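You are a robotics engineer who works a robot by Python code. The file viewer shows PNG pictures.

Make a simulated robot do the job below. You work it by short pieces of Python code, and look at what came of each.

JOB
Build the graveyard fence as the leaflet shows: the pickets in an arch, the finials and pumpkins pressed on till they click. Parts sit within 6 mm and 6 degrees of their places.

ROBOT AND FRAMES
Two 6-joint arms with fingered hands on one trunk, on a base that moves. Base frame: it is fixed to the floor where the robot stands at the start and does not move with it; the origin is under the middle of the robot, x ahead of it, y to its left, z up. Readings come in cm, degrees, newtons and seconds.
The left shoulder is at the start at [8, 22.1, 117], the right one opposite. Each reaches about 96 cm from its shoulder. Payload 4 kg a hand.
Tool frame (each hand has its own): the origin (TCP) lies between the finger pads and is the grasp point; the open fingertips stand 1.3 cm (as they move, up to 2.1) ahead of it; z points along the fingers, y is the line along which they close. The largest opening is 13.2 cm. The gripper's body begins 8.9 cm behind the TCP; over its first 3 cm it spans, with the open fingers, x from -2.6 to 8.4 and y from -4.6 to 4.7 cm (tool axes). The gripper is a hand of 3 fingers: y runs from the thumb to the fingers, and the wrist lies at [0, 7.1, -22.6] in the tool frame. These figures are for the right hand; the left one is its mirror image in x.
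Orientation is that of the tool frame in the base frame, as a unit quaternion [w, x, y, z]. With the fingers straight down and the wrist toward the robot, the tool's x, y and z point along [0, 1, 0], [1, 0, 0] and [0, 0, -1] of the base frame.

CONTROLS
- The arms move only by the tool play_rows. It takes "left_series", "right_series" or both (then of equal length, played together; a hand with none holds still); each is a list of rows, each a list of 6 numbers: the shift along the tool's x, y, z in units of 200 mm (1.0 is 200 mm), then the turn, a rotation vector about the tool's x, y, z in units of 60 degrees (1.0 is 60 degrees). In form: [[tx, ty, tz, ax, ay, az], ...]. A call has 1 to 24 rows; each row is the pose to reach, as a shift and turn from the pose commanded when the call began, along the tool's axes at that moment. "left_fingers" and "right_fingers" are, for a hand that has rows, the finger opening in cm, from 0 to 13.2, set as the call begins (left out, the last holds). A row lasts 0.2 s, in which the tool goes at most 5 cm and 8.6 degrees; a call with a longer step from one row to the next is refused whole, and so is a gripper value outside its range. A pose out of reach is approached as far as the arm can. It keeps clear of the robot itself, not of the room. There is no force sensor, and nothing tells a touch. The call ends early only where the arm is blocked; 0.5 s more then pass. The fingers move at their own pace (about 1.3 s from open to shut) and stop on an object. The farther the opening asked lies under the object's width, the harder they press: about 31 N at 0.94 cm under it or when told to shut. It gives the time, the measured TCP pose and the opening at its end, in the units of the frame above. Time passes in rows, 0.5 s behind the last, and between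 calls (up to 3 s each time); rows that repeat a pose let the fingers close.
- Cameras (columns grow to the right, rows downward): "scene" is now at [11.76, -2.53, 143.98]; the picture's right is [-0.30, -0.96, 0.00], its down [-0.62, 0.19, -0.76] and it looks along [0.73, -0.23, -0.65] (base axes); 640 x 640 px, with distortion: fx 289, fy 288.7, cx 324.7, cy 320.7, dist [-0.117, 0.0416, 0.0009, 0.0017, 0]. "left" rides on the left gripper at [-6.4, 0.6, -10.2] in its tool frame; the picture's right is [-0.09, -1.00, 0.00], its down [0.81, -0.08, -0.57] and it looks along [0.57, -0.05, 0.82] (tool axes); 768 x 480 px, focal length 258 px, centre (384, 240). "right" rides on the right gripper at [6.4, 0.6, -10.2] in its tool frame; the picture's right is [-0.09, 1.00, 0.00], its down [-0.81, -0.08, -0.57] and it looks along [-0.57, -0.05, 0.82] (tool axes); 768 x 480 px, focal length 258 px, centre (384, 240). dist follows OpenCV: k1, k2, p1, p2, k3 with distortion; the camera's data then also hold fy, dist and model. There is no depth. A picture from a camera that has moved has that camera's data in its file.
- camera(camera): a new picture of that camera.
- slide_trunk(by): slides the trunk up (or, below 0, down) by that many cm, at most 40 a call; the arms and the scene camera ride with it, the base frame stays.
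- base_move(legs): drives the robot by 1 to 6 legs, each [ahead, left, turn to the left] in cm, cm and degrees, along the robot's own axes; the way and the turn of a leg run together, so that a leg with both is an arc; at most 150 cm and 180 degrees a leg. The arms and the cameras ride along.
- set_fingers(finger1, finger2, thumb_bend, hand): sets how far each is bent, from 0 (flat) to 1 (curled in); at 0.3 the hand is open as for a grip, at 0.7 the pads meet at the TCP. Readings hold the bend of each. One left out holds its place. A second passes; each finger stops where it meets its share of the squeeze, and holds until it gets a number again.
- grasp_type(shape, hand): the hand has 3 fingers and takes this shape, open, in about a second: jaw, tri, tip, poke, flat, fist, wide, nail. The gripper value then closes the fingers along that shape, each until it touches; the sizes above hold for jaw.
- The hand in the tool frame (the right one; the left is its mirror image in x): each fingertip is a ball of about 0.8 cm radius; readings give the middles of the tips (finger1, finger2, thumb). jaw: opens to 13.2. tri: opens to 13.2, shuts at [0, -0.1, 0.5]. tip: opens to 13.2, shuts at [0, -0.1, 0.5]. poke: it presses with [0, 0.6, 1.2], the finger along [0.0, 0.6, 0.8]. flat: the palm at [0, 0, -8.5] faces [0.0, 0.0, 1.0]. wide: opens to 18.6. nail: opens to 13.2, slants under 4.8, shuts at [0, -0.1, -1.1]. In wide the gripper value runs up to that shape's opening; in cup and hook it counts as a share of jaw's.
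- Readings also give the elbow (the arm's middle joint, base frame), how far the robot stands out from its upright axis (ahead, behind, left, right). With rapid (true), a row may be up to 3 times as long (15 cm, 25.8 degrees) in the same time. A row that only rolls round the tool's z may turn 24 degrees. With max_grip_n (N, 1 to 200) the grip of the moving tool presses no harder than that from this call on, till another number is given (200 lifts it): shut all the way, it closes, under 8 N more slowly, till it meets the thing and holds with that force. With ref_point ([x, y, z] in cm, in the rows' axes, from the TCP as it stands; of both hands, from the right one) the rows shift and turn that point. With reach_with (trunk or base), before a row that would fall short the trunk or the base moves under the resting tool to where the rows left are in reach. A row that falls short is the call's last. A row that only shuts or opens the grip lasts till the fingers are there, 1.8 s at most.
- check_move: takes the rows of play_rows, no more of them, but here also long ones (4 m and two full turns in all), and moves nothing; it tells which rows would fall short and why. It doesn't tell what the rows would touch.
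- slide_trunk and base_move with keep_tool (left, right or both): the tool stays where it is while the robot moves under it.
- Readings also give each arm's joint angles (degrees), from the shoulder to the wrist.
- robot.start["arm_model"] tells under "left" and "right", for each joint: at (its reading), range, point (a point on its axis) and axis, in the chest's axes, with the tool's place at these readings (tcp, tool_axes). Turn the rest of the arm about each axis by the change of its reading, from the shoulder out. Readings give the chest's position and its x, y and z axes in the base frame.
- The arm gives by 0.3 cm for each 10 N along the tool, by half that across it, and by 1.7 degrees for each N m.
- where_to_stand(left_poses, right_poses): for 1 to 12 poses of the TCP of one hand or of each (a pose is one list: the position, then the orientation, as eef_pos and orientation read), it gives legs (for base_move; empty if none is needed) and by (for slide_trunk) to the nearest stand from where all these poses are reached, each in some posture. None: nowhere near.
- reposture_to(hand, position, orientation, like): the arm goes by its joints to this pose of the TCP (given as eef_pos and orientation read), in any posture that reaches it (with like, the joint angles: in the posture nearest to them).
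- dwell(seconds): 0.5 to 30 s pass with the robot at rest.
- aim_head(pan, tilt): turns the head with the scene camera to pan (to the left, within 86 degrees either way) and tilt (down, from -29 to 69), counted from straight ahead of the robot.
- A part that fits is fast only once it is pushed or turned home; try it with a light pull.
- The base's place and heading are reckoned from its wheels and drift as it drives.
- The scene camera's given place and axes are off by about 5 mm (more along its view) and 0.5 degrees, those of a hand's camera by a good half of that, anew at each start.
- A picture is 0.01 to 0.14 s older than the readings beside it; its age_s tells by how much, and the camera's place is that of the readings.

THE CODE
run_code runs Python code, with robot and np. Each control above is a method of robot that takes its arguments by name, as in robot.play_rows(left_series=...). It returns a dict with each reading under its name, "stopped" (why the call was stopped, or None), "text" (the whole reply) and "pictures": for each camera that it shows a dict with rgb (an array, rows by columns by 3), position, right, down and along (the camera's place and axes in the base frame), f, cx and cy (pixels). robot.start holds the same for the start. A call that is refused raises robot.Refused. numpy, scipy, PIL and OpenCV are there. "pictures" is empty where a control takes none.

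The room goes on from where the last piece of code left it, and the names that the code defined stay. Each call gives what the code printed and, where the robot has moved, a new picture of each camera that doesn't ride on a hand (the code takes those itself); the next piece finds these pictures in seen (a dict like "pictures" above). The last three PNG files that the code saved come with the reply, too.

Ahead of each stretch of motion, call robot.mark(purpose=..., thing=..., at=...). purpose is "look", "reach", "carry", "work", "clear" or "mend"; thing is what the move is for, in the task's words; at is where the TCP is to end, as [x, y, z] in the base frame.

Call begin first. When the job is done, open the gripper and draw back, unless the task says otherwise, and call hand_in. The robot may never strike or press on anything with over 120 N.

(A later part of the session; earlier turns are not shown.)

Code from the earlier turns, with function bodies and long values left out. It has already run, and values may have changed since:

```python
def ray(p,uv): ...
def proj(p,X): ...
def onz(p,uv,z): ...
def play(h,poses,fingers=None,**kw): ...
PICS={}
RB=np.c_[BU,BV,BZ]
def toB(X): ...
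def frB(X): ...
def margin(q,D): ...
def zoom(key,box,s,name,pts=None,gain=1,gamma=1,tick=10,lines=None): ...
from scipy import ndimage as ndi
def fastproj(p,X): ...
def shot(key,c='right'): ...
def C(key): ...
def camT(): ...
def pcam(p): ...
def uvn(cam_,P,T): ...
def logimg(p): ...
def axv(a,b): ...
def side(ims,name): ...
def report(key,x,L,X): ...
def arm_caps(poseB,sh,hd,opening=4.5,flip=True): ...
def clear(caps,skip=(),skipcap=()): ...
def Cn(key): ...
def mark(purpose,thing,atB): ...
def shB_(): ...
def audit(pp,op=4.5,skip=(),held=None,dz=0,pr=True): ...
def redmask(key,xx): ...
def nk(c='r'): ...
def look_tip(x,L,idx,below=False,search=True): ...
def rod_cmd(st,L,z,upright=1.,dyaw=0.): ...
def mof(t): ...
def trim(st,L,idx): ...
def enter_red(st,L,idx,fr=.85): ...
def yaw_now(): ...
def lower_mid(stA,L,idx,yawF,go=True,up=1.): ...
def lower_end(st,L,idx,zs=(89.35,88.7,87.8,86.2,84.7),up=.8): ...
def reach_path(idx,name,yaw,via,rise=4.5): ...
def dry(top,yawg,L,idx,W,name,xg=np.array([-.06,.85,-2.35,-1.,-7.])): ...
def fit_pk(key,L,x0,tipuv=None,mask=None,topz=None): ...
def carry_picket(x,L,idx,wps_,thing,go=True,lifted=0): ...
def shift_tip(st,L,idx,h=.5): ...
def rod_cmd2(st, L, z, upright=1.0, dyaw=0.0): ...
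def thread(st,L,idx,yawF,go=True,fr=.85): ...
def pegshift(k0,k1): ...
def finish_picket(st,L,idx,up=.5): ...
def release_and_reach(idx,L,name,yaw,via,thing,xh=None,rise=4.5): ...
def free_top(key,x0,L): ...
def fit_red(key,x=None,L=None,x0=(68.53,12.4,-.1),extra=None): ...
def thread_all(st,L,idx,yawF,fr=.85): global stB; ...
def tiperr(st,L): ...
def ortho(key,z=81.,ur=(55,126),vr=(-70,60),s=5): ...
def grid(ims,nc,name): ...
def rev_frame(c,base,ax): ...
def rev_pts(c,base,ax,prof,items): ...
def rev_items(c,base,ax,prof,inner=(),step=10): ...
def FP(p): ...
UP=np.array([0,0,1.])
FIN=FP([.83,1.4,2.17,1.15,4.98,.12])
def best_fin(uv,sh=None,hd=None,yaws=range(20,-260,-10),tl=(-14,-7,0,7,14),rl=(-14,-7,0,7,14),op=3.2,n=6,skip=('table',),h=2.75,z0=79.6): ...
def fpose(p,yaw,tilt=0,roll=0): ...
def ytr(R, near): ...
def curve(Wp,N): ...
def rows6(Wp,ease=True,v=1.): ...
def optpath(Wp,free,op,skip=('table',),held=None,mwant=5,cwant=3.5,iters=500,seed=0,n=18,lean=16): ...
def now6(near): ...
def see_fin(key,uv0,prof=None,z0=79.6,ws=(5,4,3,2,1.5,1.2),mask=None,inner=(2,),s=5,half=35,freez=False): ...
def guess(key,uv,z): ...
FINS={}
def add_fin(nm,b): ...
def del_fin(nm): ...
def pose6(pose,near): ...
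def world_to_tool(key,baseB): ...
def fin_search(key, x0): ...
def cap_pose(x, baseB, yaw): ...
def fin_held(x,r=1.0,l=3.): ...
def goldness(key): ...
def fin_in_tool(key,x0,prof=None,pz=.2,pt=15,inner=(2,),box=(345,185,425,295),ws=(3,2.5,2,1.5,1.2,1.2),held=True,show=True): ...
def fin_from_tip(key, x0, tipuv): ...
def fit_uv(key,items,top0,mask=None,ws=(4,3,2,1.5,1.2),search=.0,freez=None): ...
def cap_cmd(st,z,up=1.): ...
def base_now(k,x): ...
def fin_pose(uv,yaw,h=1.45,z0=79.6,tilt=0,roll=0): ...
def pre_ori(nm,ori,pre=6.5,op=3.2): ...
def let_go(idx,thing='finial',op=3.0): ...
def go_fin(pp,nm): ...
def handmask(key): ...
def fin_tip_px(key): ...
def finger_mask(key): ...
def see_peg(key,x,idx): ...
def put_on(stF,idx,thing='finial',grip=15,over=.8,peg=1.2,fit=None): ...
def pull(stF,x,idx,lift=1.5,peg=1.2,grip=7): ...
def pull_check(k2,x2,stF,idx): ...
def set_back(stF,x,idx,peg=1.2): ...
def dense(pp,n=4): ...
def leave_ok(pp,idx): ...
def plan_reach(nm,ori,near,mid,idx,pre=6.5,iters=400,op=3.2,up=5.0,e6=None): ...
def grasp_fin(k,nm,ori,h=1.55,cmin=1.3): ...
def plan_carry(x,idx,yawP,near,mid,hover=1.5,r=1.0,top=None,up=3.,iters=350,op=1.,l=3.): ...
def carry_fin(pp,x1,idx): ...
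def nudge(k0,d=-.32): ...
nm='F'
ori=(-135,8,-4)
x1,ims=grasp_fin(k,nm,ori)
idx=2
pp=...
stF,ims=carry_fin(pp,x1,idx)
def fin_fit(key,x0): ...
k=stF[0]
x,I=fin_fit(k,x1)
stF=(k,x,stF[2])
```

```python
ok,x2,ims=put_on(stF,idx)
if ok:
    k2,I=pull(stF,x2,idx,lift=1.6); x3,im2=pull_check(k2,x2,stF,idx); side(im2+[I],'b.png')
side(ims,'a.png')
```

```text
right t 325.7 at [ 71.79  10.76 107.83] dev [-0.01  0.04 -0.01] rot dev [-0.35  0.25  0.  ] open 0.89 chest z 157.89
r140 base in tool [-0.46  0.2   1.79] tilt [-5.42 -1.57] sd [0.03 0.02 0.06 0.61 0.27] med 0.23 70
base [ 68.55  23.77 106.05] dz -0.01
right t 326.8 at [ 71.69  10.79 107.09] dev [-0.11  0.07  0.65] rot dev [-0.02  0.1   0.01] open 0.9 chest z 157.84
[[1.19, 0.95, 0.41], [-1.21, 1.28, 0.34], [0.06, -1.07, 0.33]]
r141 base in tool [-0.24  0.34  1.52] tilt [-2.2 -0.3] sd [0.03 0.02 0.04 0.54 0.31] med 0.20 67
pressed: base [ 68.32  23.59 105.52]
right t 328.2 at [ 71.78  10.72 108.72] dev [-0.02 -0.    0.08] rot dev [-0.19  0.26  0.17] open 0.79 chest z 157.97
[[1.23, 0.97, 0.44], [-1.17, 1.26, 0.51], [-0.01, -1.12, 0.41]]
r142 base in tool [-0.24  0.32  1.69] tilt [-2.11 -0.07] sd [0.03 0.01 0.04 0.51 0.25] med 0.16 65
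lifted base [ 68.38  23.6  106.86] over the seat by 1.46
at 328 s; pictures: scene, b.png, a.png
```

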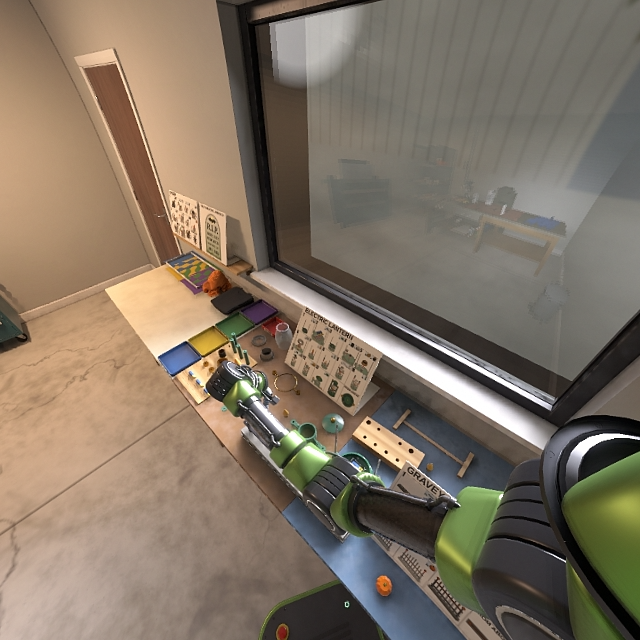

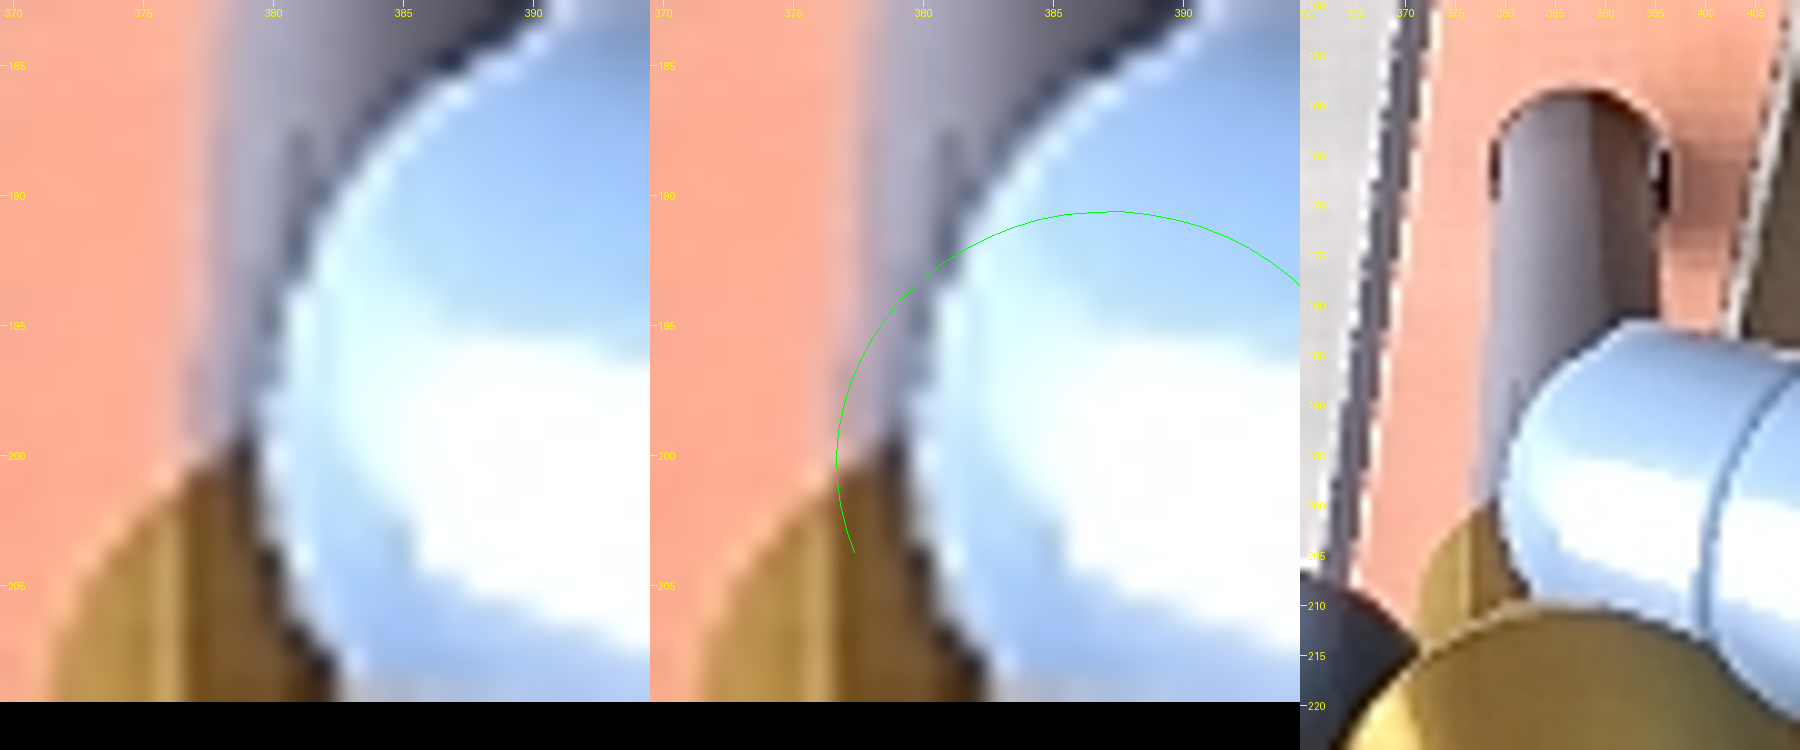

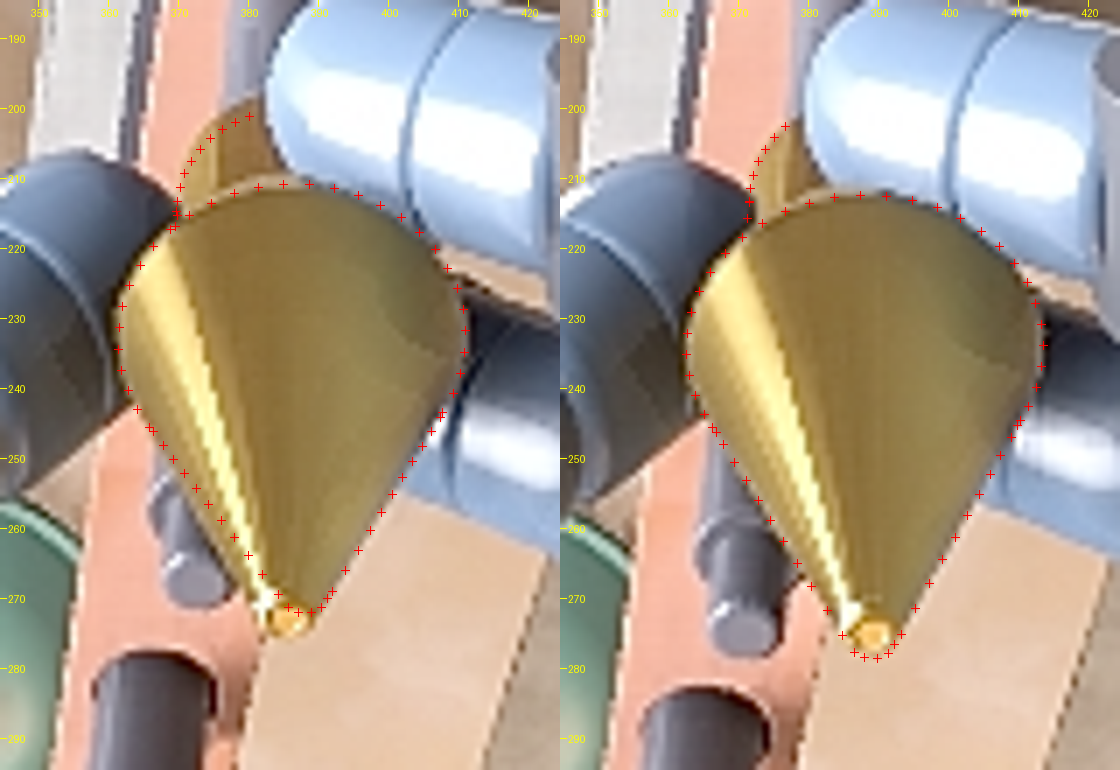

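```python
set_back(stF,x3,idx)
o=[]
for y in range(-20,21,5):
    for t in (-8,-10,-12,-14):
        for r in (-8,-4,0,4,8):
            P=fin_pose(FINS['C'][:2],y,tilt=t,roll=r,h=1.7); caps,q,D=arm_caps(P,*shB_(),3.2); cl=clear(caps,('table','fC','tC','plate')); m=margin(q,D)
            if m>3: o.append((min(c[0] for c in cl[:2])-.03*np.hypot(t,r),y,t,r,round(m,1),cl[:2]))
for b in sorted(o)[::-1][:10]: print(b)
```

```text
right t 329.2 at [ 71.92  10.79 107.14] dev [0.12 0.08 0.13] rot dev [-0.19  0.26  0.17] open 0.77 chest z 157.97
(np.float64(1.5162645351020871), 20, -14, 8, np.float64(3.6), [(2.0, 'rack', 'thc'), (2.3, 'leaf', 'fore2')])
(np.float64(1.3800000000000001), 5, -14, 0, np.float64(9.8), [(1.8, 'rack', 'f2b'), (1.9, 'leaf', 'fore2')])
(np.float64(1.363193406643169), 10, -14, -4, np.float64(6.6), [(1.8, 'leaf', 'fore2'), (1.9, 'rack', 'f2b')])
(np.float64(1.363193406643169), 5, -14, 4, np.float64(6.0), [(1.8, 'leaf', 'fore2'), (1.8, 'rack', 'f2c')])
(np.float64(1.2673338469443212), 20, -12, 8, np.float64(4.5), [(1.7, 'leaf', 'fore2'), (2.0, 'rack', 'thc')])
(np.float64(1.263193406643169), 0, -14, 4, np.float64(13.2), [(1.7, 'leaf', 'fore2'), (1.7, 'rack', 'f2c')])
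(np.float64(1.216264535102087), 10, -14, -8, np.float64(10.3), [(1.7, 'rack', 'f2b'), (1.8, 'leaf', 'fore2')])
(np.float64(1.163193406643169), 5, -14, -4, np.float64(13.4), [(1.6, 'rack', 'f2b'), (1.9, 'leaf', 'fore2')])
(np.float64(1.1205266807797944), 5, -12, -4, np.float64(14.6), [(1.5, 'leaf', 'fore2'), (1.6, 'rack', 'f2b')])
(np.float64(1.1162645351020872), 15, -14, -8, np.float64(3.6), [(1.6, 'leaf', 'fore2'), (2.0, 'rack', 'f2b')])
at 329 s; pictures: scene
```

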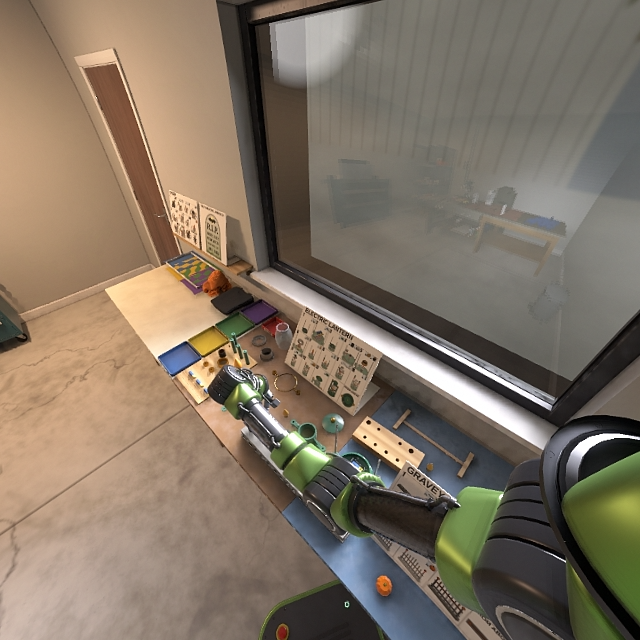

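```python
nm='C'; ori=(5,-13,0)
pp,m,w=plan_reach(nm,ori,15,[[79,17,112,12,-2,-1],[92,0,108,9,-4,0],[101,-17,98,5,-8,0]],idx,iters=300)
audit(pp[-6:],3.2,skip=('table','plate'))
assert leave_ok(pp,idx) and m>3 and w[0]>2
I=let_go(idx); k,I2=go_fin(pp,nm); side([I,I2],'a.png')
```

```text
pre (np.float64(0.29399999999999976), array([  5, -13,   0]))
cost 7.31 iters 299
[[ 71.3  21.8 113.   12.    0.5  -2. ]
 [ 78.9  13.9 112.   11.1  -2.9  -1.9]
 [ 91.1  -1.6 105.6  10.7  -4.9  -1.7]
 [ 99.1 -15.3  93.6   9.7  -6.7  -0.7]
 [103.  -22.   88.    5.  -13.    0. ]]
rows 18 min margin 7.9 worst (2.4, 'tC', 'thc')
0 [95.32 -8.63 99.9 ] m 25 D 51.8 [  18.  100.  -19.  -72. -147.] [(5.9, 'leaf', 'f1a'), (6.7, 'lanR', 'f2a')]
1 [ 96.95 -11.54  97.04] m 21 D 53.3 [  23.   97.  -17.  -66. -151.] [(6.4, 'leaf', 'f1a'), (8.0, 'lanR', 'f2a')]
2 [ 98.61 -14.47  94.27] m 17 D 55.2 [  28.   92.  -14.  -61. -155.] [(7.2, 'leaf', 'fore3'), (9.0, 'rack', 'thc')]
3 [100.35 -17.45  91.72] m 13 D 57.4 [  34.   87.  -11.  -57. -159.] [(5.9, 'leaf', 'fore3'), (6.4, 'rack', 'thc')]
4 [102.11 -20.46  89.21] m 9 D 60.3 [  40.   79.   -9.  -55. -163.] [(3.4, 'tC', 'thc'), (4.2, 'rack', 'thc')]
5 [102.99 -21.97  87.97] m 8 D 61.9 [  42.   74.   -7.  -54. -164.] [(2.4, 'tC', 'thc'), (3.9, 'fC', 'thc')]
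rows 6 min margin 7.9 worst (2.4, 'tC', 'thc')
leaving [0.5, 1.0, 1.1, 1.3, 1.0, 0.9, 0.9, 1.1, 1.2, 1.7, 2.4, 3.3, 4.2, 5.2, 6.2, 7.2]
right t 330.4 at [ 71.83  10.76 107.22] dev [0.03 0.05 0.21] rot dev [-0.27  0.18  0.01] open 2.92 chest z 157.97
r143 at [ 68.5   23.53 105.48] sd [0.01 0.02 0.04] med 0.15
right t 335.3 at [ 97.44 -40.02  88.08] dev [0.03 0.01 0.11] rot dev [0.02 0.   0.04] open 3.08 chest z 157.79
r144 at [102.46 -22.    79.6 ] sd [0.01 0.02] med 0.26
at 335 s; pictures: scene, a.png
```

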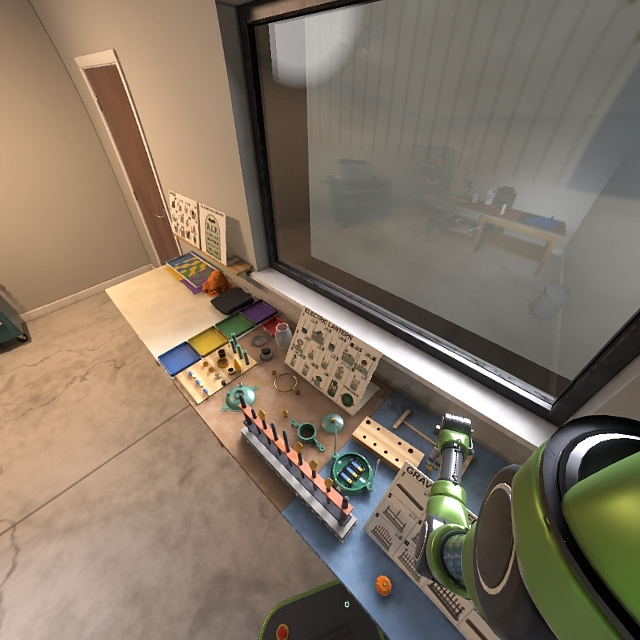

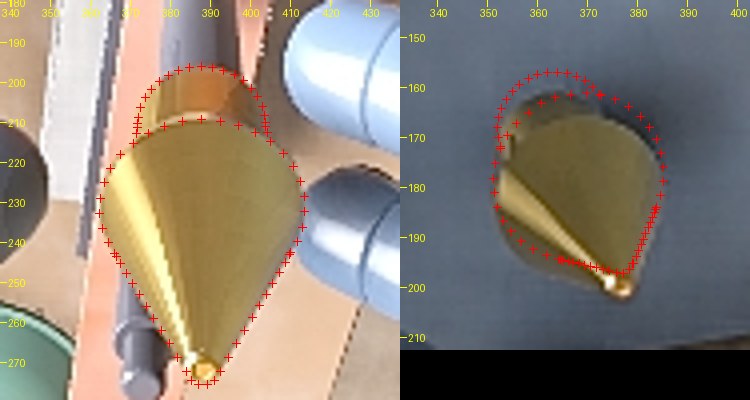

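```python
def find_rev(key,b0,prof=None,rad=.8,step=.08):
    prof=prof or FIN; c=pcam(Cn(key)); img=ndi.gaussian_filter(logimg(PICS[key]),(.6,.6,0)); b0=np.array(b0,float); its=rev_items(c,frB(b0),UP,prof); uv0,nn=uvn(c,*rev_pts(c,frB(b0),UP,prof,its)); best=(-1,)
    smp=lambda q:np.stack([ndi.map_coordinates(img[...,j],[q[:,1],q[:,0]],order=1) for j in range(3)],1); P0=rev_pts(c,frB(b0),UP,prof,its)[0]
    for a in np.arange(-rad,rad+.01,step):
        for b in np.arange(-rad,rad+.01,step):
            uv=fastproj(c,P0+RB@[a,b,0]); s=np.minimum(np.linalg.norm(smp(uv+nn*1.3)-smp(uv-nn*1.3),axis=1),.5).mean()
            if s>best[0]: best=(s,b0+[a,b,0])
    return best[1]
def go_fin(pp,nm):
    mark('reach','finial',FINS[nm]+[0,0,2]); play('right',pp,fingers=3.2); k=nk(); shot(k)
    b,I=see_fin(k,find_rev(k,FINS[nm]),ws=(2.5,2,2,1.5,1.2)); FINS[nm]=b; return k,I
b,I=see_fin(k,find_rev(k,FINS[nm]),ws=(2.5,2,2,1.5,1.2)); FINS[nm]=b; add_fin(nm,b); side([I,zoom(k,(250,100,500,300),2.5,None,gamma=.7)],'a.png')
```

```text
r144 at [102.46 -21.71  79.6 ] sd [0.01 0.01] med 0.14
at 335 s; pictures: a.png
```

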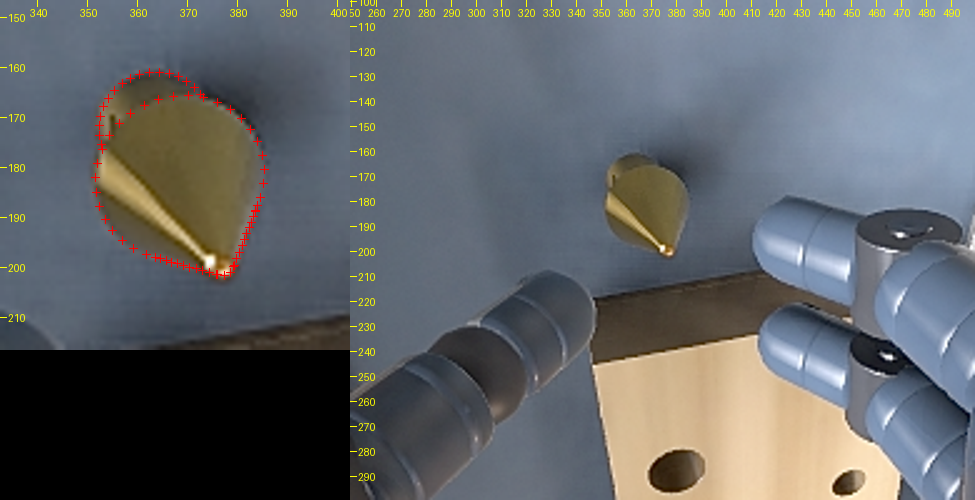

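```python
GY=.18
x1,ims=grasp_fin(k,nm,ori,h=1.6,cmin=1.2); side(ims,'a.png'); idx=3; GY=.3
if x1 is not None: pp,m,w=plan_carry(x1,idx,12,ori[0],[[101,-19,92,6,-9,0],[93,-4,106,9,-4,0],[81,11,112.5,10,-2,-2]],iters=350,up=3.5)
```

```text
rows 3 min margin 9.4 worst (1.4, 'leaf', 'fore2')
right t 336.4 at [ 97.3  -39.68  81.94] dev [0.11 0.07 0.24] rot dev [ 0.19 -0.37 -0.27] open 3.08 chest z 157.86
r145 base in tool [ 0.11 -0.12  2.13] tilt [  0.3  -12.61] sd [0.02 0.01 0.04 0.27 0.19] med 0.16 87
axis at the fingertips [0.1  0.25]
right t 337.9 at [ 97.02 -39.71  81.72] dev [-0.17  0.04  0.02] rot dev [ 0.06 -0.03 -0.18] open 0.78 chest z 157.9
[[1.2, 1.15, 0.55], [-1.22, 1.0, 0.45], [-0.01, -1.27, 0.32]]
r146 base in tool [-0.16  0.01  1.86] tilt [-1.14 -5.96] sd [0.04 0.02 0.06 0.68 0.3 ] med 0.23 72
cost 8.38 iters 349
[[102.7 -21.7  81.7   4.9 -12.9   0.1]
 [102.7 -21.7  85.2   4.9 -12.9   0.1]
 [ 98.4 -16.5  92.2   6.  -10.9  -0.9]
 [ 90.2  -6.  101.8   8.1  -6.9  -1. ]
 [ 77.8   9.8 112.4   8.2  -6.7  -0.9]
 [ 71.1  18.  113.3   8.9  -6.   -1.1]
 [ 68.6  18.  112.5  11.9  -6.   -1.1]]
rows 17 min margin 10.3 worst (1.5, 'rack', 'f2c')
at 338 s; pictures: scene, a.png
```

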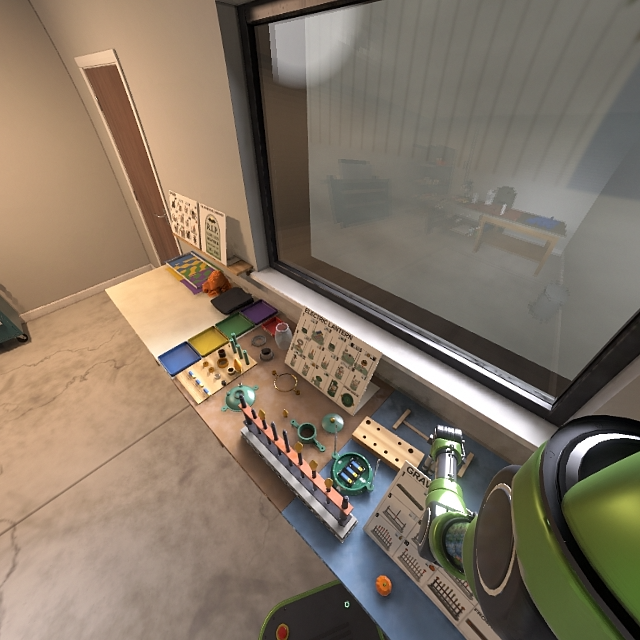

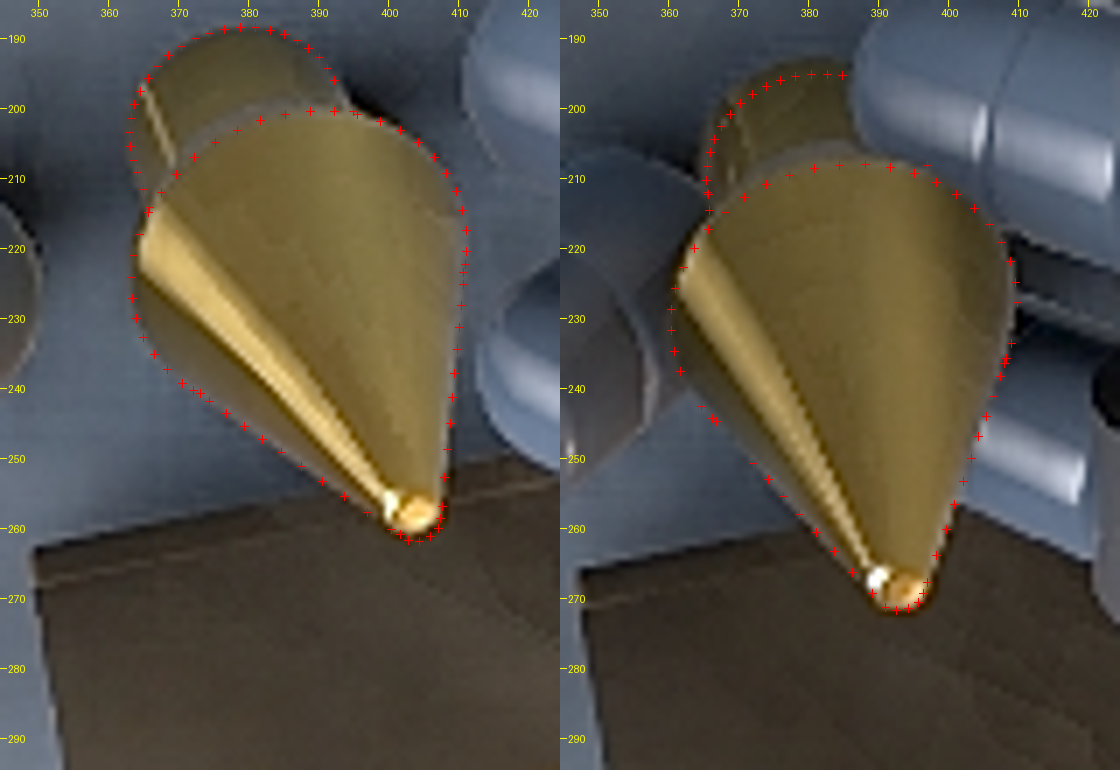

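```python
xa=np.array([-.2,.18,1.8,-1.3,-2.5])
pp,m,w=plan_carry(xa,idx,12,ori[0],[[99,-17.5,93,6,-10,-1],[90.5,-5.5,103,8,-6,-1],[78,10,112.4,9,-4,-1]],iters=100,up=5.5)
m,w=audit(dense(pp,3),1.,skip=('table','plate','F3'),held=fin_held(x1),pr=False); assert m>3 and w[0]>1.1
stF,ims=carry_fin(pp,x1,idx); side(ims,'a.png')
```

```text
cost 8.17 iters 99
[[102.7 -21.7  81.7   4.9 -12.9   0.1]
 [102.7 -21.7  87.2   4.9 -12.9   0.1]
 [100.3 -18.8  88.5   5.6 -11.3  -2.1]
 [ 90.7  -5.6 102.3   7.1  -7.3  -1.5]
 [ 78.   10.2 112.4   9.   -3.1  -1. ]
 [ 71.2  18.  113.2   9.   -2.5  -1.3]
 [ 68.7  18.  112.4  12.   -2.5  -1.3]]
rows 17 min margin 9.5 worst (1.6, 'rack', 'f2c')
rows 51 min margin 9.5 worst (1.5, 'rack', 'f2c')
right t 342.7 at [ 70.95   5.4  112.43] dev [0.15 0.01 0.04] rot dev [ 0.06 -0.04 -0.12] open 0.8 chest z 157.89
[[1.23, 1.21, 0.47], [-1.27, 0.96, 0.46], [-0.01, -1.27, 0.32]]
r147 base in tool [-0.28 -0.07  1.82] tilt [-4.7  -8.08] sd [0.03 0.01 0.05 0.57 0.26] med 0.15 74
r147 [68.61 17.86] sd [0.02 0.02] med 0.10
r147 [68.56 18.09] sd [0.01 0.02] med 0.24
fx 386 top-hole [-0.05  0.23  9.57]
tip [ 68.86  18.3  110.54] hole [ 68.56  18.09 109.1 ] tip-hole [0.3  0.22 1.44] lean of foot u,v deg [4.63 4.43]
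at 343 s; pictures: scene, a.png
```

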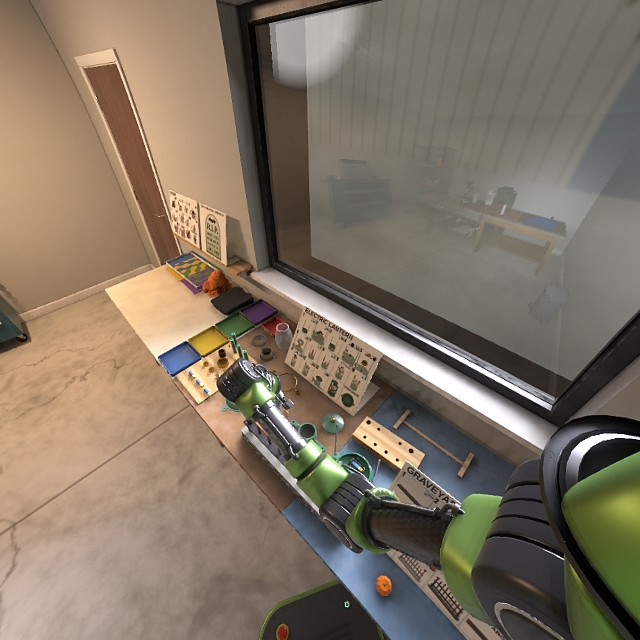

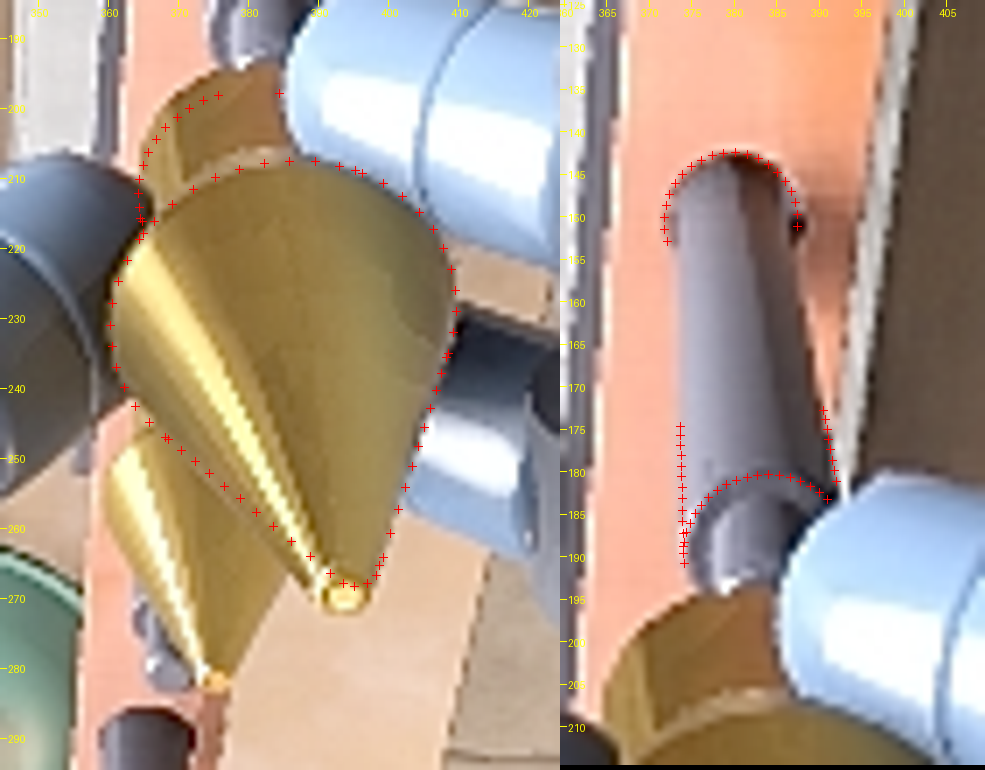

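```python
import io,contextlib
def fin_fit(key,x0):
    ct=pcam(camT()); img=ndi.gaussian_filter(logimg(PICS[key]),(.6,.6,0)); x0=np.array(x0,float); g,gr=goldness(key)
    smp=lambda q:np.stack([ndi.map_coordinates(img[...,c],[q[:,1],q[:,0]],order=1) for c in range(3)],1)
    its=rev_items(ct,x0[:3],-axv(*x0[3:]),FIN,step=8); uv=fastproj(ct,rev_pts(ct,x0[:3],-axv(*x0[3:]),FIN,its)[0])
    its=[it for it,q in zip(its,uv) if not(it[1]<2 and q[0]>379)]+[('ring',3,t) for t in np.radians(np.arange(110,251,20))]
    def sc(x):
        uv,nn=uvn(ct,*rev_pts(ct,x[:3],-axv(*x[3:]),FIN,its)); return np.minimum(np.linalg.norm(smp(uv+nn*1.)-smp(uv-nn*1.),axis=1),.45).mean()
    cen=x0[:3]-axv(*x0[3:])*2.17; C_=[]
    for d in ([0,0,0],[0,.08,0],[0,-.08,0],[.1,0,0],[-.1,0,0],[0,0,-.2]):
        for a in np.arange(-6,6.1,2):
            for b in np.arange(-9,3.1,1.5):
                x=np.r_[cen+d+axv(a,b)*2.17,a,b]; C_.append((sc(x),x))
    C_.sort(key=lambda t:-t[0]); out=[]
    for s,x in C_[:24:3]:
        with contextlib.redirect_stdout(io.StringIO()): y,I=fin_in_tool(key,x,ws=(2.5,2,2,1.5,1.2,1.2))
        out.append((sc(y),y,I))
    s,x,I=max(out,key=lambda t:t[0]); print(key,'base in tool',x[:3],'tilt',x[3:],'score %.3f'%s); return x,I
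k=stF[0]; x,I=fin_fit(k,x1); stF=(k,x,stF[2]); report(k,x,0,frB(stF[2])); side([I],'a.png')
```

```text
r147 base in tool [-0.03 -0.02  1.78] tilt [ 0.42 -6.52] score 0.396
tip [ 68.85  18.04 110.58] hole [ 68.56  18.09 109.1 ] tip-hole [ 0.29 -0.04  1.48] lean of foot u,v deg [ 4.17 -0.85]
at 343 s; pictures: a.png
```

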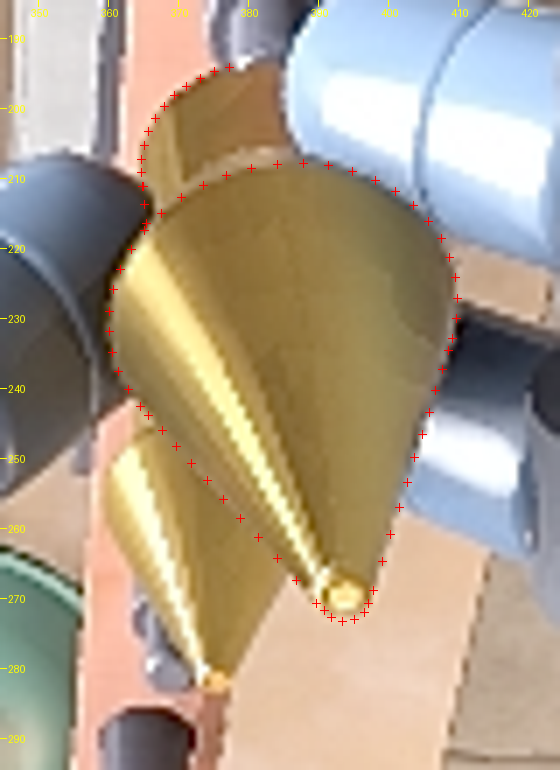

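```python
m,w=audit([cap_cmd(stF,z) for z in(110,107.1)],3.,skip=('table','F3'),pr=False); assert m>3 and w[0]>1
ok,x2,ims=put_on(stF,idx)
if ok:
    k2,I=pull(stF,x2,idx,lift=1.6); x3,im2=pull_check(k2,x2,stF,idx); side(im2+[I],'b.png')
side(ims,'a.png')
```

```text
rows 2 min margin 14.0 worst (2.9, 'F4', 'f1c')
right t 344.2 at [ 70.73   5.37 110.33] dev [ 0.09 -0.07 -0.02] rot dev [-0.09  0.08 -0.11] open 0.81 chest z 157.88
r148 base in tool [0.01 0.01 1.73] tilt [ 2.42 -6.71] score 0.405
base [ 68.46  17.94 108.56] dz -0.02
right t 345.4 at [ 70.71   5.56 109.58] dev [0.07 0.12 0.63] rot dev [ 0.08  0.07 -0.04] open 0.69 chest z 157.83
[[1.24, 1.12, 0.49], [-1.19, 0.59, 0.42], [0.04, -0.89, 0.23]]
r149 base in tool [-0.02  0.24  1.5 ] tilt [ 0.34 -7.  ] score 0.391
pressed: base [ 68.09  18.14 108.03]
right t 346.8 at [ 70.68   5.52 111.16] dev [0.04 0.08 0.09] rot dev [-0.16 -0.01 -0.03] open 0.69 chest z 157.89
[[1.24, 1.12, 0.49], [-1.19, 0.71, 0.37], [-0.1, -1.14, 0.3]]
r150 base in tool [-0.07  0.18  1.57] tilt [-0.7  -7.32] score 0.384
lifted base [ 68.13  18.17 109.59] over the seat by 1.69
at 347 s; pictures: scene, b.png, a.png
```

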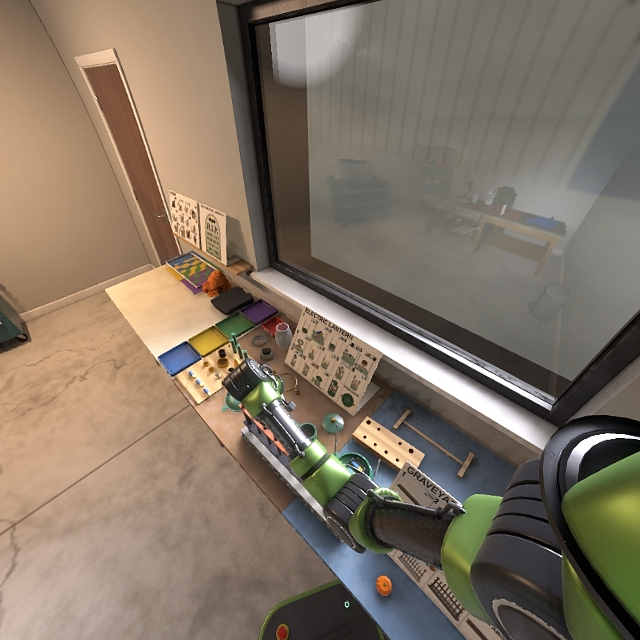

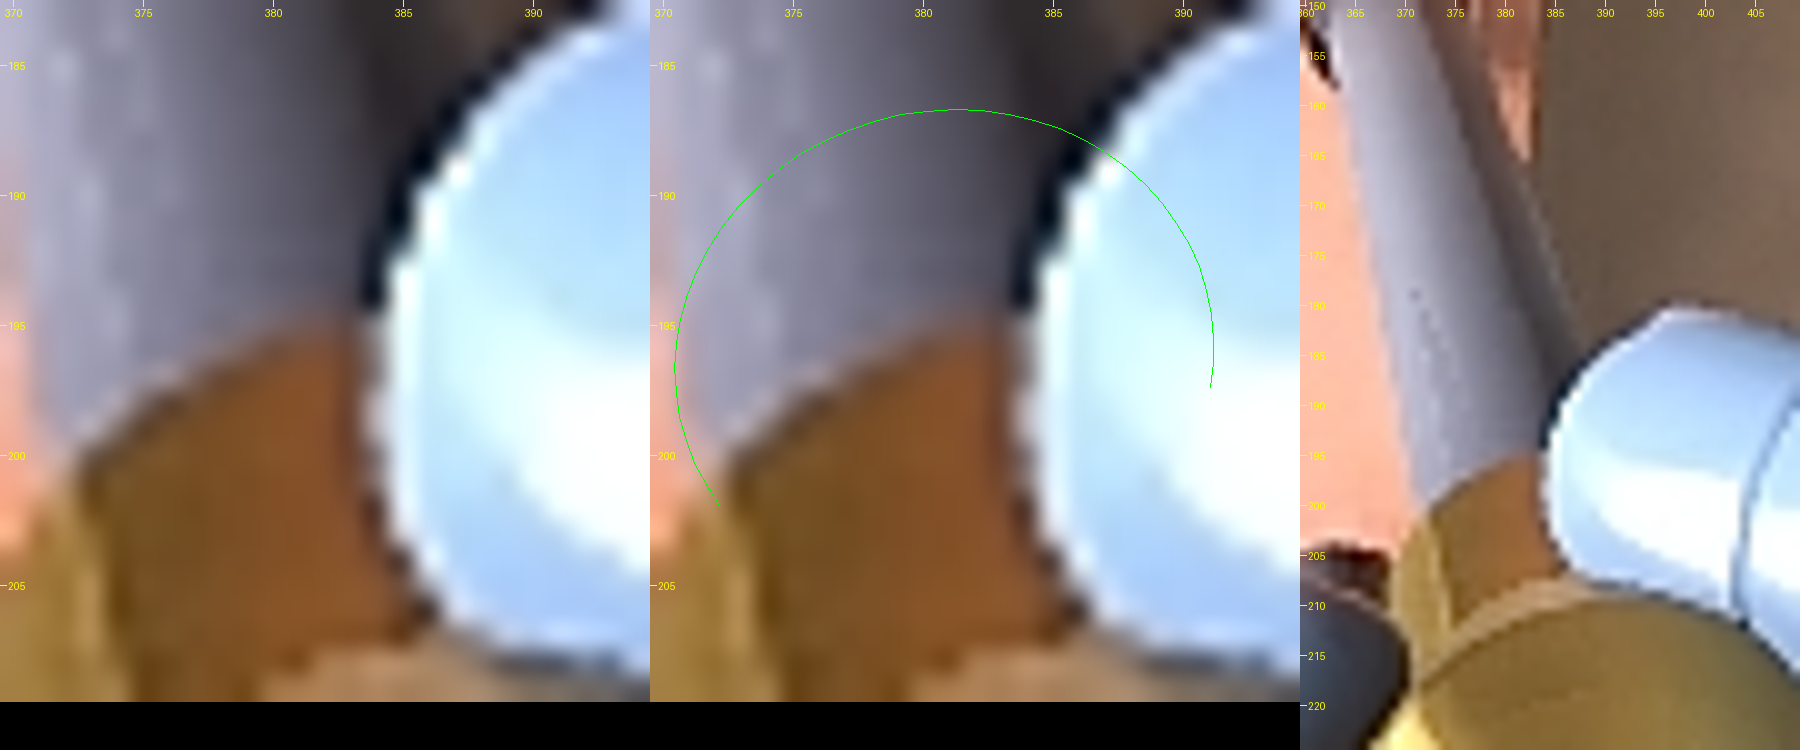

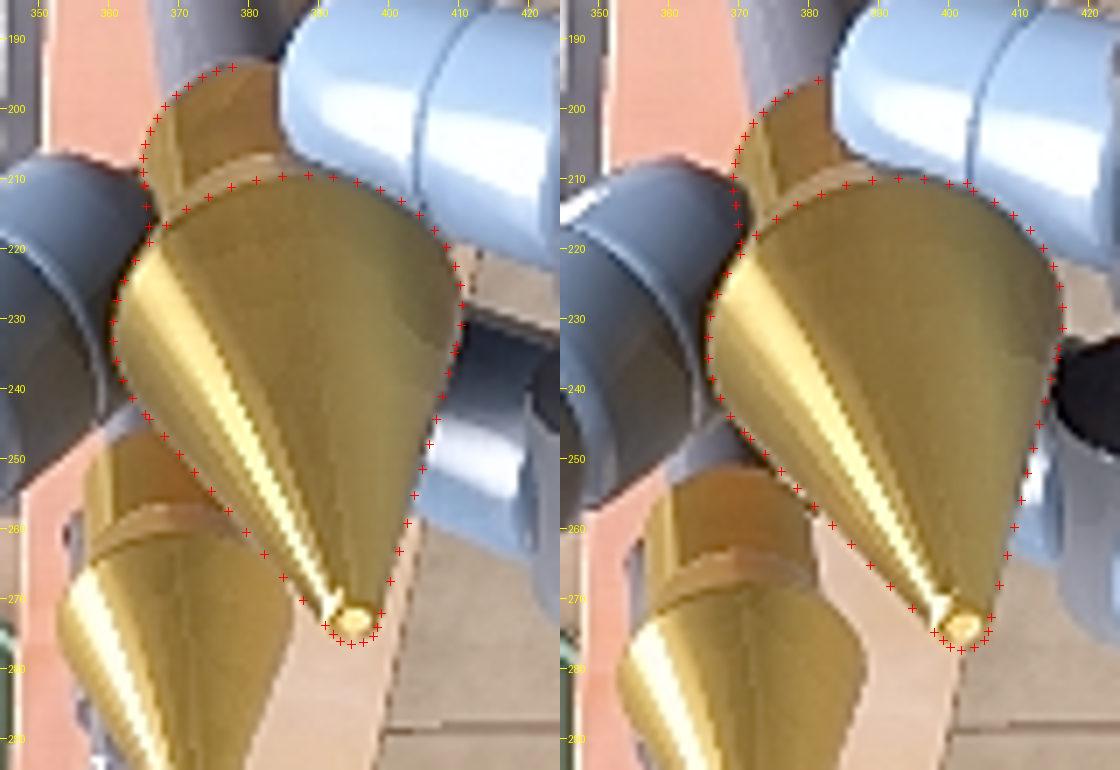

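```python
stF2=(stF[0],stF[1],stF[2]+[.2,-.05,0]); set_back(stF2,x3,idx)
ims=[]
for k_ in ('r147','r139','r130','r91','r74'):
    c=pcam(Cn(k_)); uv=fastproj(c,np.array([frB([82.5,32,82])]))[0]; print(k_,uv); ims.append(zoom(k_,(uv[0]-60,uv[1]-50,uv[0]+60,uv[1]+50),4,None,gamma=.9))
shot('s150','scene'); c=C('s150'); uv=proj(c,frB([82.5,30,82])); ims.append(zoom('s150',(uv[0]-40,uv[1]-33,uv[0]+40,uv[1]+33),6,None))
grid(ims,3,'a.png')
p=PICS['l2']; c=pcam(p)
for q in ((466,250),(310,103),(440,330),(600,320)):
    d=ray(c,q); o=np.array(c['position']); print(q,toB(o-d*o[2]/d[2]))
```

```text
right t 348.2 at [ 70.81   5.37 109.63] dev [-0.02  0.02  0.29] rot dev [-0.16 -0.01 -0.03] open 0.63 chest z 157.92
r147 [286.65 200.33]
r139 [277.49 172.2 ]
r130 [275.07 244.97]
r91 [275.48  85.43]
r74 [267.4   98.98]
(466, 250) [-94.12 -32.93   0.  ]
(310, 103) [-97.69  79.45   0.  ]
(440, 330) [-167.28  -84.04    0.  ]
(600, 320) [ -66.26 -100.69    0.  ]
at 348 s; pictures: scene, a.png
```

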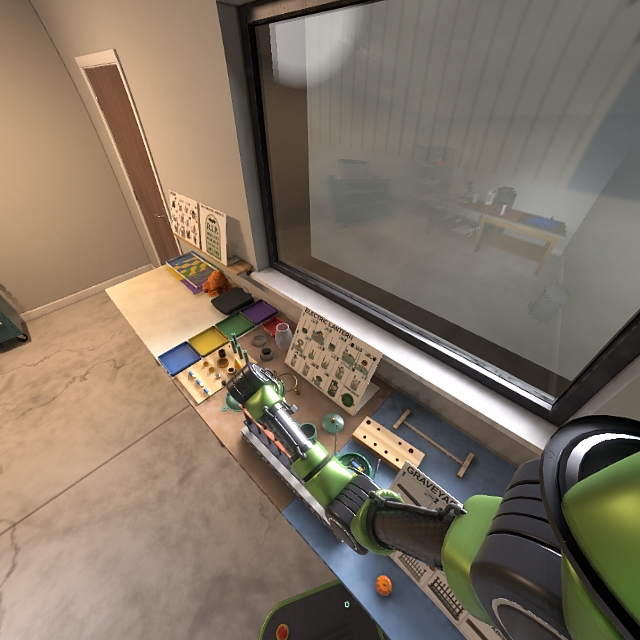

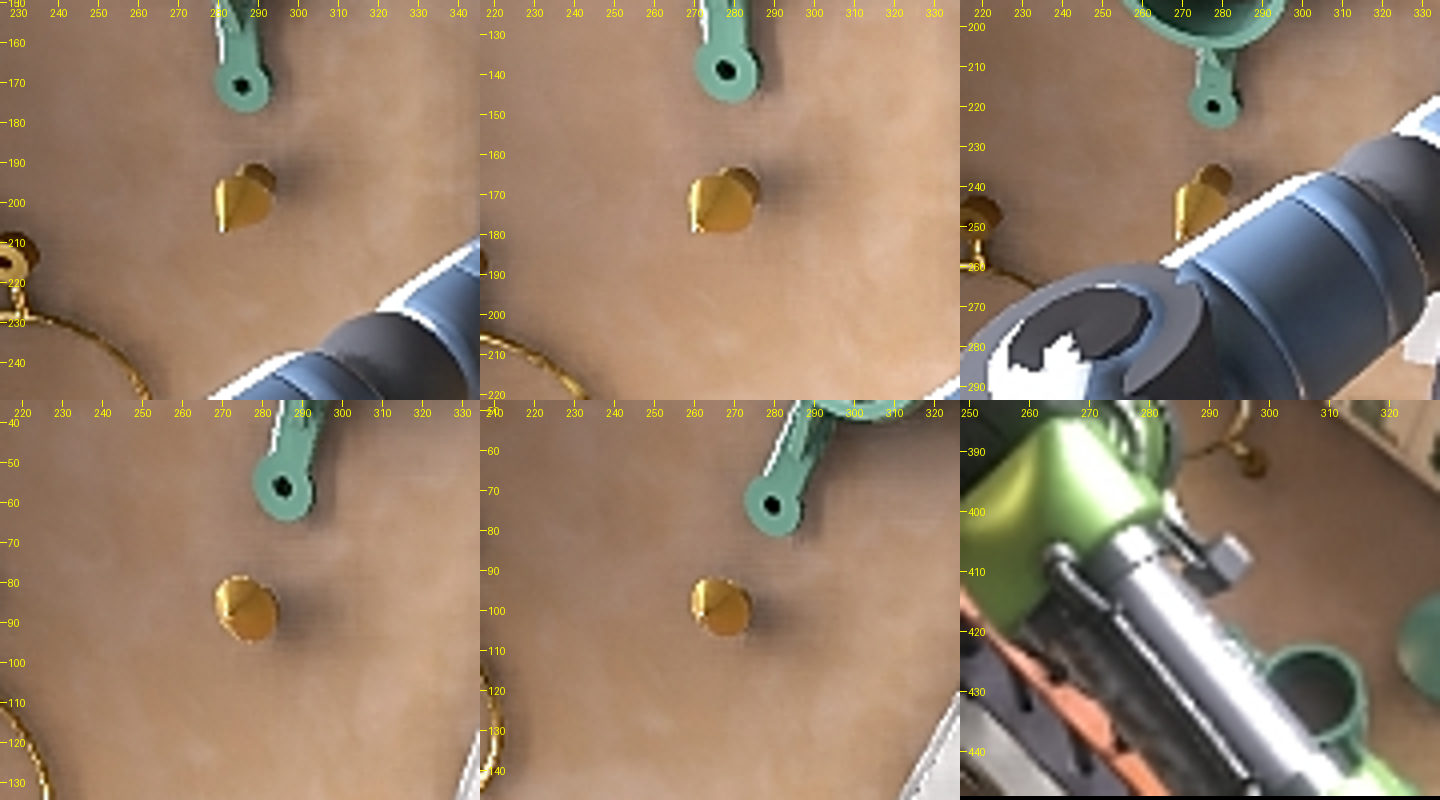

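```python
def tri2(obs):
    A=0;b=0
    for k_,uv in obs:
        c=pcam(Cn(k_)); d=ray(c,uv); M=np.eye(3)-np.outer(d,d); A=A+M; b=b+M@c['position']
    return toB(np.linalg.solve(A,b))
ear=tri2([('r147',(285.7,170.8)),('r139',(277.7,139)),('r130',(277.7,220)),('r91',(285,56.3)),('r74',(279.5,73.8))]); print('ear',ear)
b,_=see_fin('r139',find_rev('r139',[82.5,32,79.6]),ws=(2,1.5,1.5,1.2,1.2)); FINS['A']=b; add_fin('A',b)
print('B',tri2([('s3',proj(C('s3'),frB([67,-56.5,81]))),('s20',proj(C('s20'),frB([66.3,-56.5,81])))]))
ims=[]
for k_ in ('s0','s3','s20'):
    uv=proj(C(k_),frB([66,-56,82])); ims.append(zoom(k_,(uv[0]-20,uv[1]-20,uv[0]+20,uv[1]+20),10,None,tick=5))
for k_ in ('r2','r107','s150'):
    P=frB([115.5,-53,81.5] if k_=='r107' else [65,-28,81.5]); uv=proj(C(k_),P); print(k_,uv); ims.append(zoom(k_,(uv[0]-25,uv[1]-25,uv[0]+25,uv[1]+25),8,None,tick=10,gamma=.7))
grid(ims,3,'a.png')
```

```text
ear [82.69 27.63 80.15]
r139 at [82.42 32.12 79.6 ] sd [0.03 0.03] med 0.30
B [ 65.19 -53.9   85.57]
r2 [352.15 373.23]
r107 [294.39 349.82]
s150 [383.49 581.5 ]
at 348 s; pictures: a.png
```

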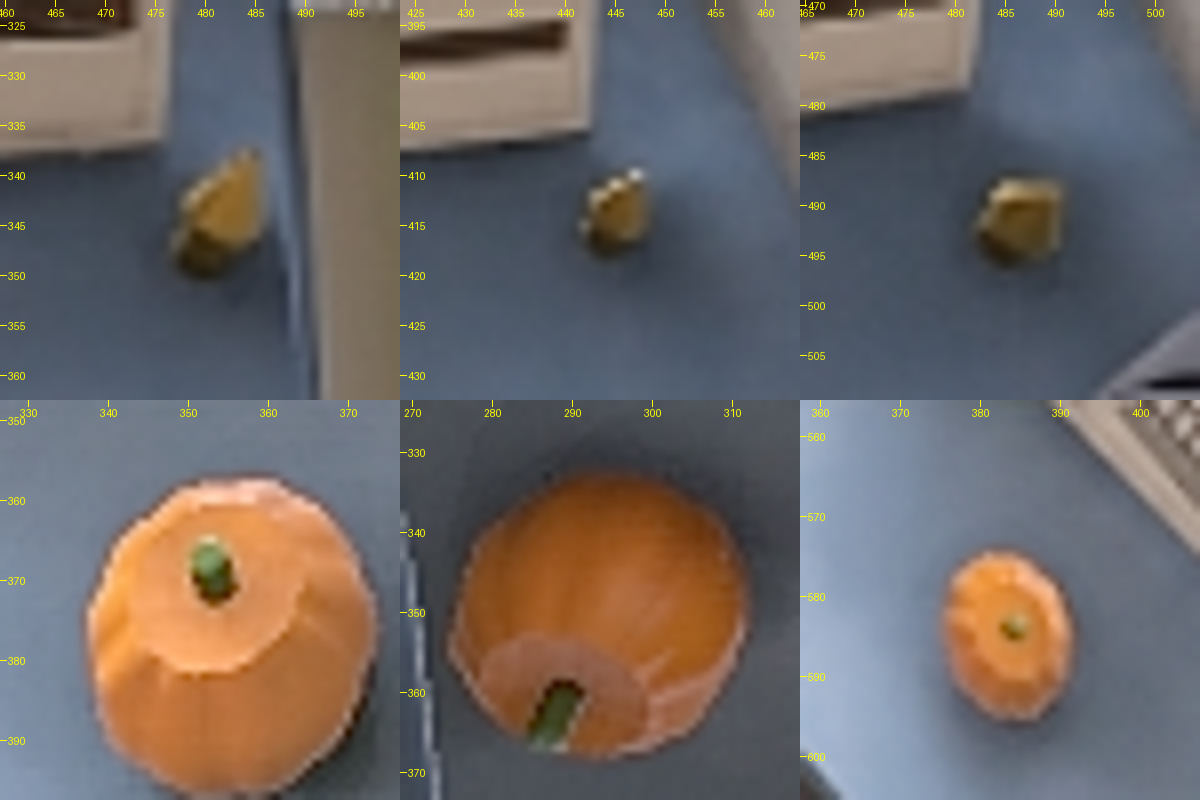

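```python
for k_,uv in (('s0',(479.5,348)),('s3',(444.3,416)),('s20',(485,493.5))): print(k_,toB(onz(C(k_),uv,79.8)))
ks=('r107','r119','r127','r136'); ims=[]
def PP(p): return [(0,p[0]),(p[1]*.45,p[0]*.35+p[2]*.65),(p[1],p[2]),(p[3],p[2]),(p[3]+(p[4]-p[3])*.55,p[5]*.35+p[2]*.65),(p[4],p[5])]
for k_ in ks:
    c=pcam(Cn(k_)); uv=fastproj(c,np.array([frB([115.5,-53,81.5])]))[0]; print(k_,uv,toB(c['position'])); ims.append(zoom(k_,(uv[0]-35,uv[1]-35,uv[0]+35,uv[1]+35),6,None,tick=10,gamma=.6))
grid(ims,4,'a.png')
```

```text
s0 [ 66.05 -56.71  79.8 ]
s3 [ 65.97 -56.63  79.8 ]
s20 [ 65.76 -56.55  79.8 ]
r107 [294.39 349.82] [ 94.74 -33.42 102.98]
r119 [303.3  413.43] [ 90.47 -27.22  99.14]
r127 [477.72 364.31] [ 93.46 -43.6   98.98]
r136 [627.01 324.04] [ 91.34 -51.06  98.63]
at 348 s; pictures: a.png
```

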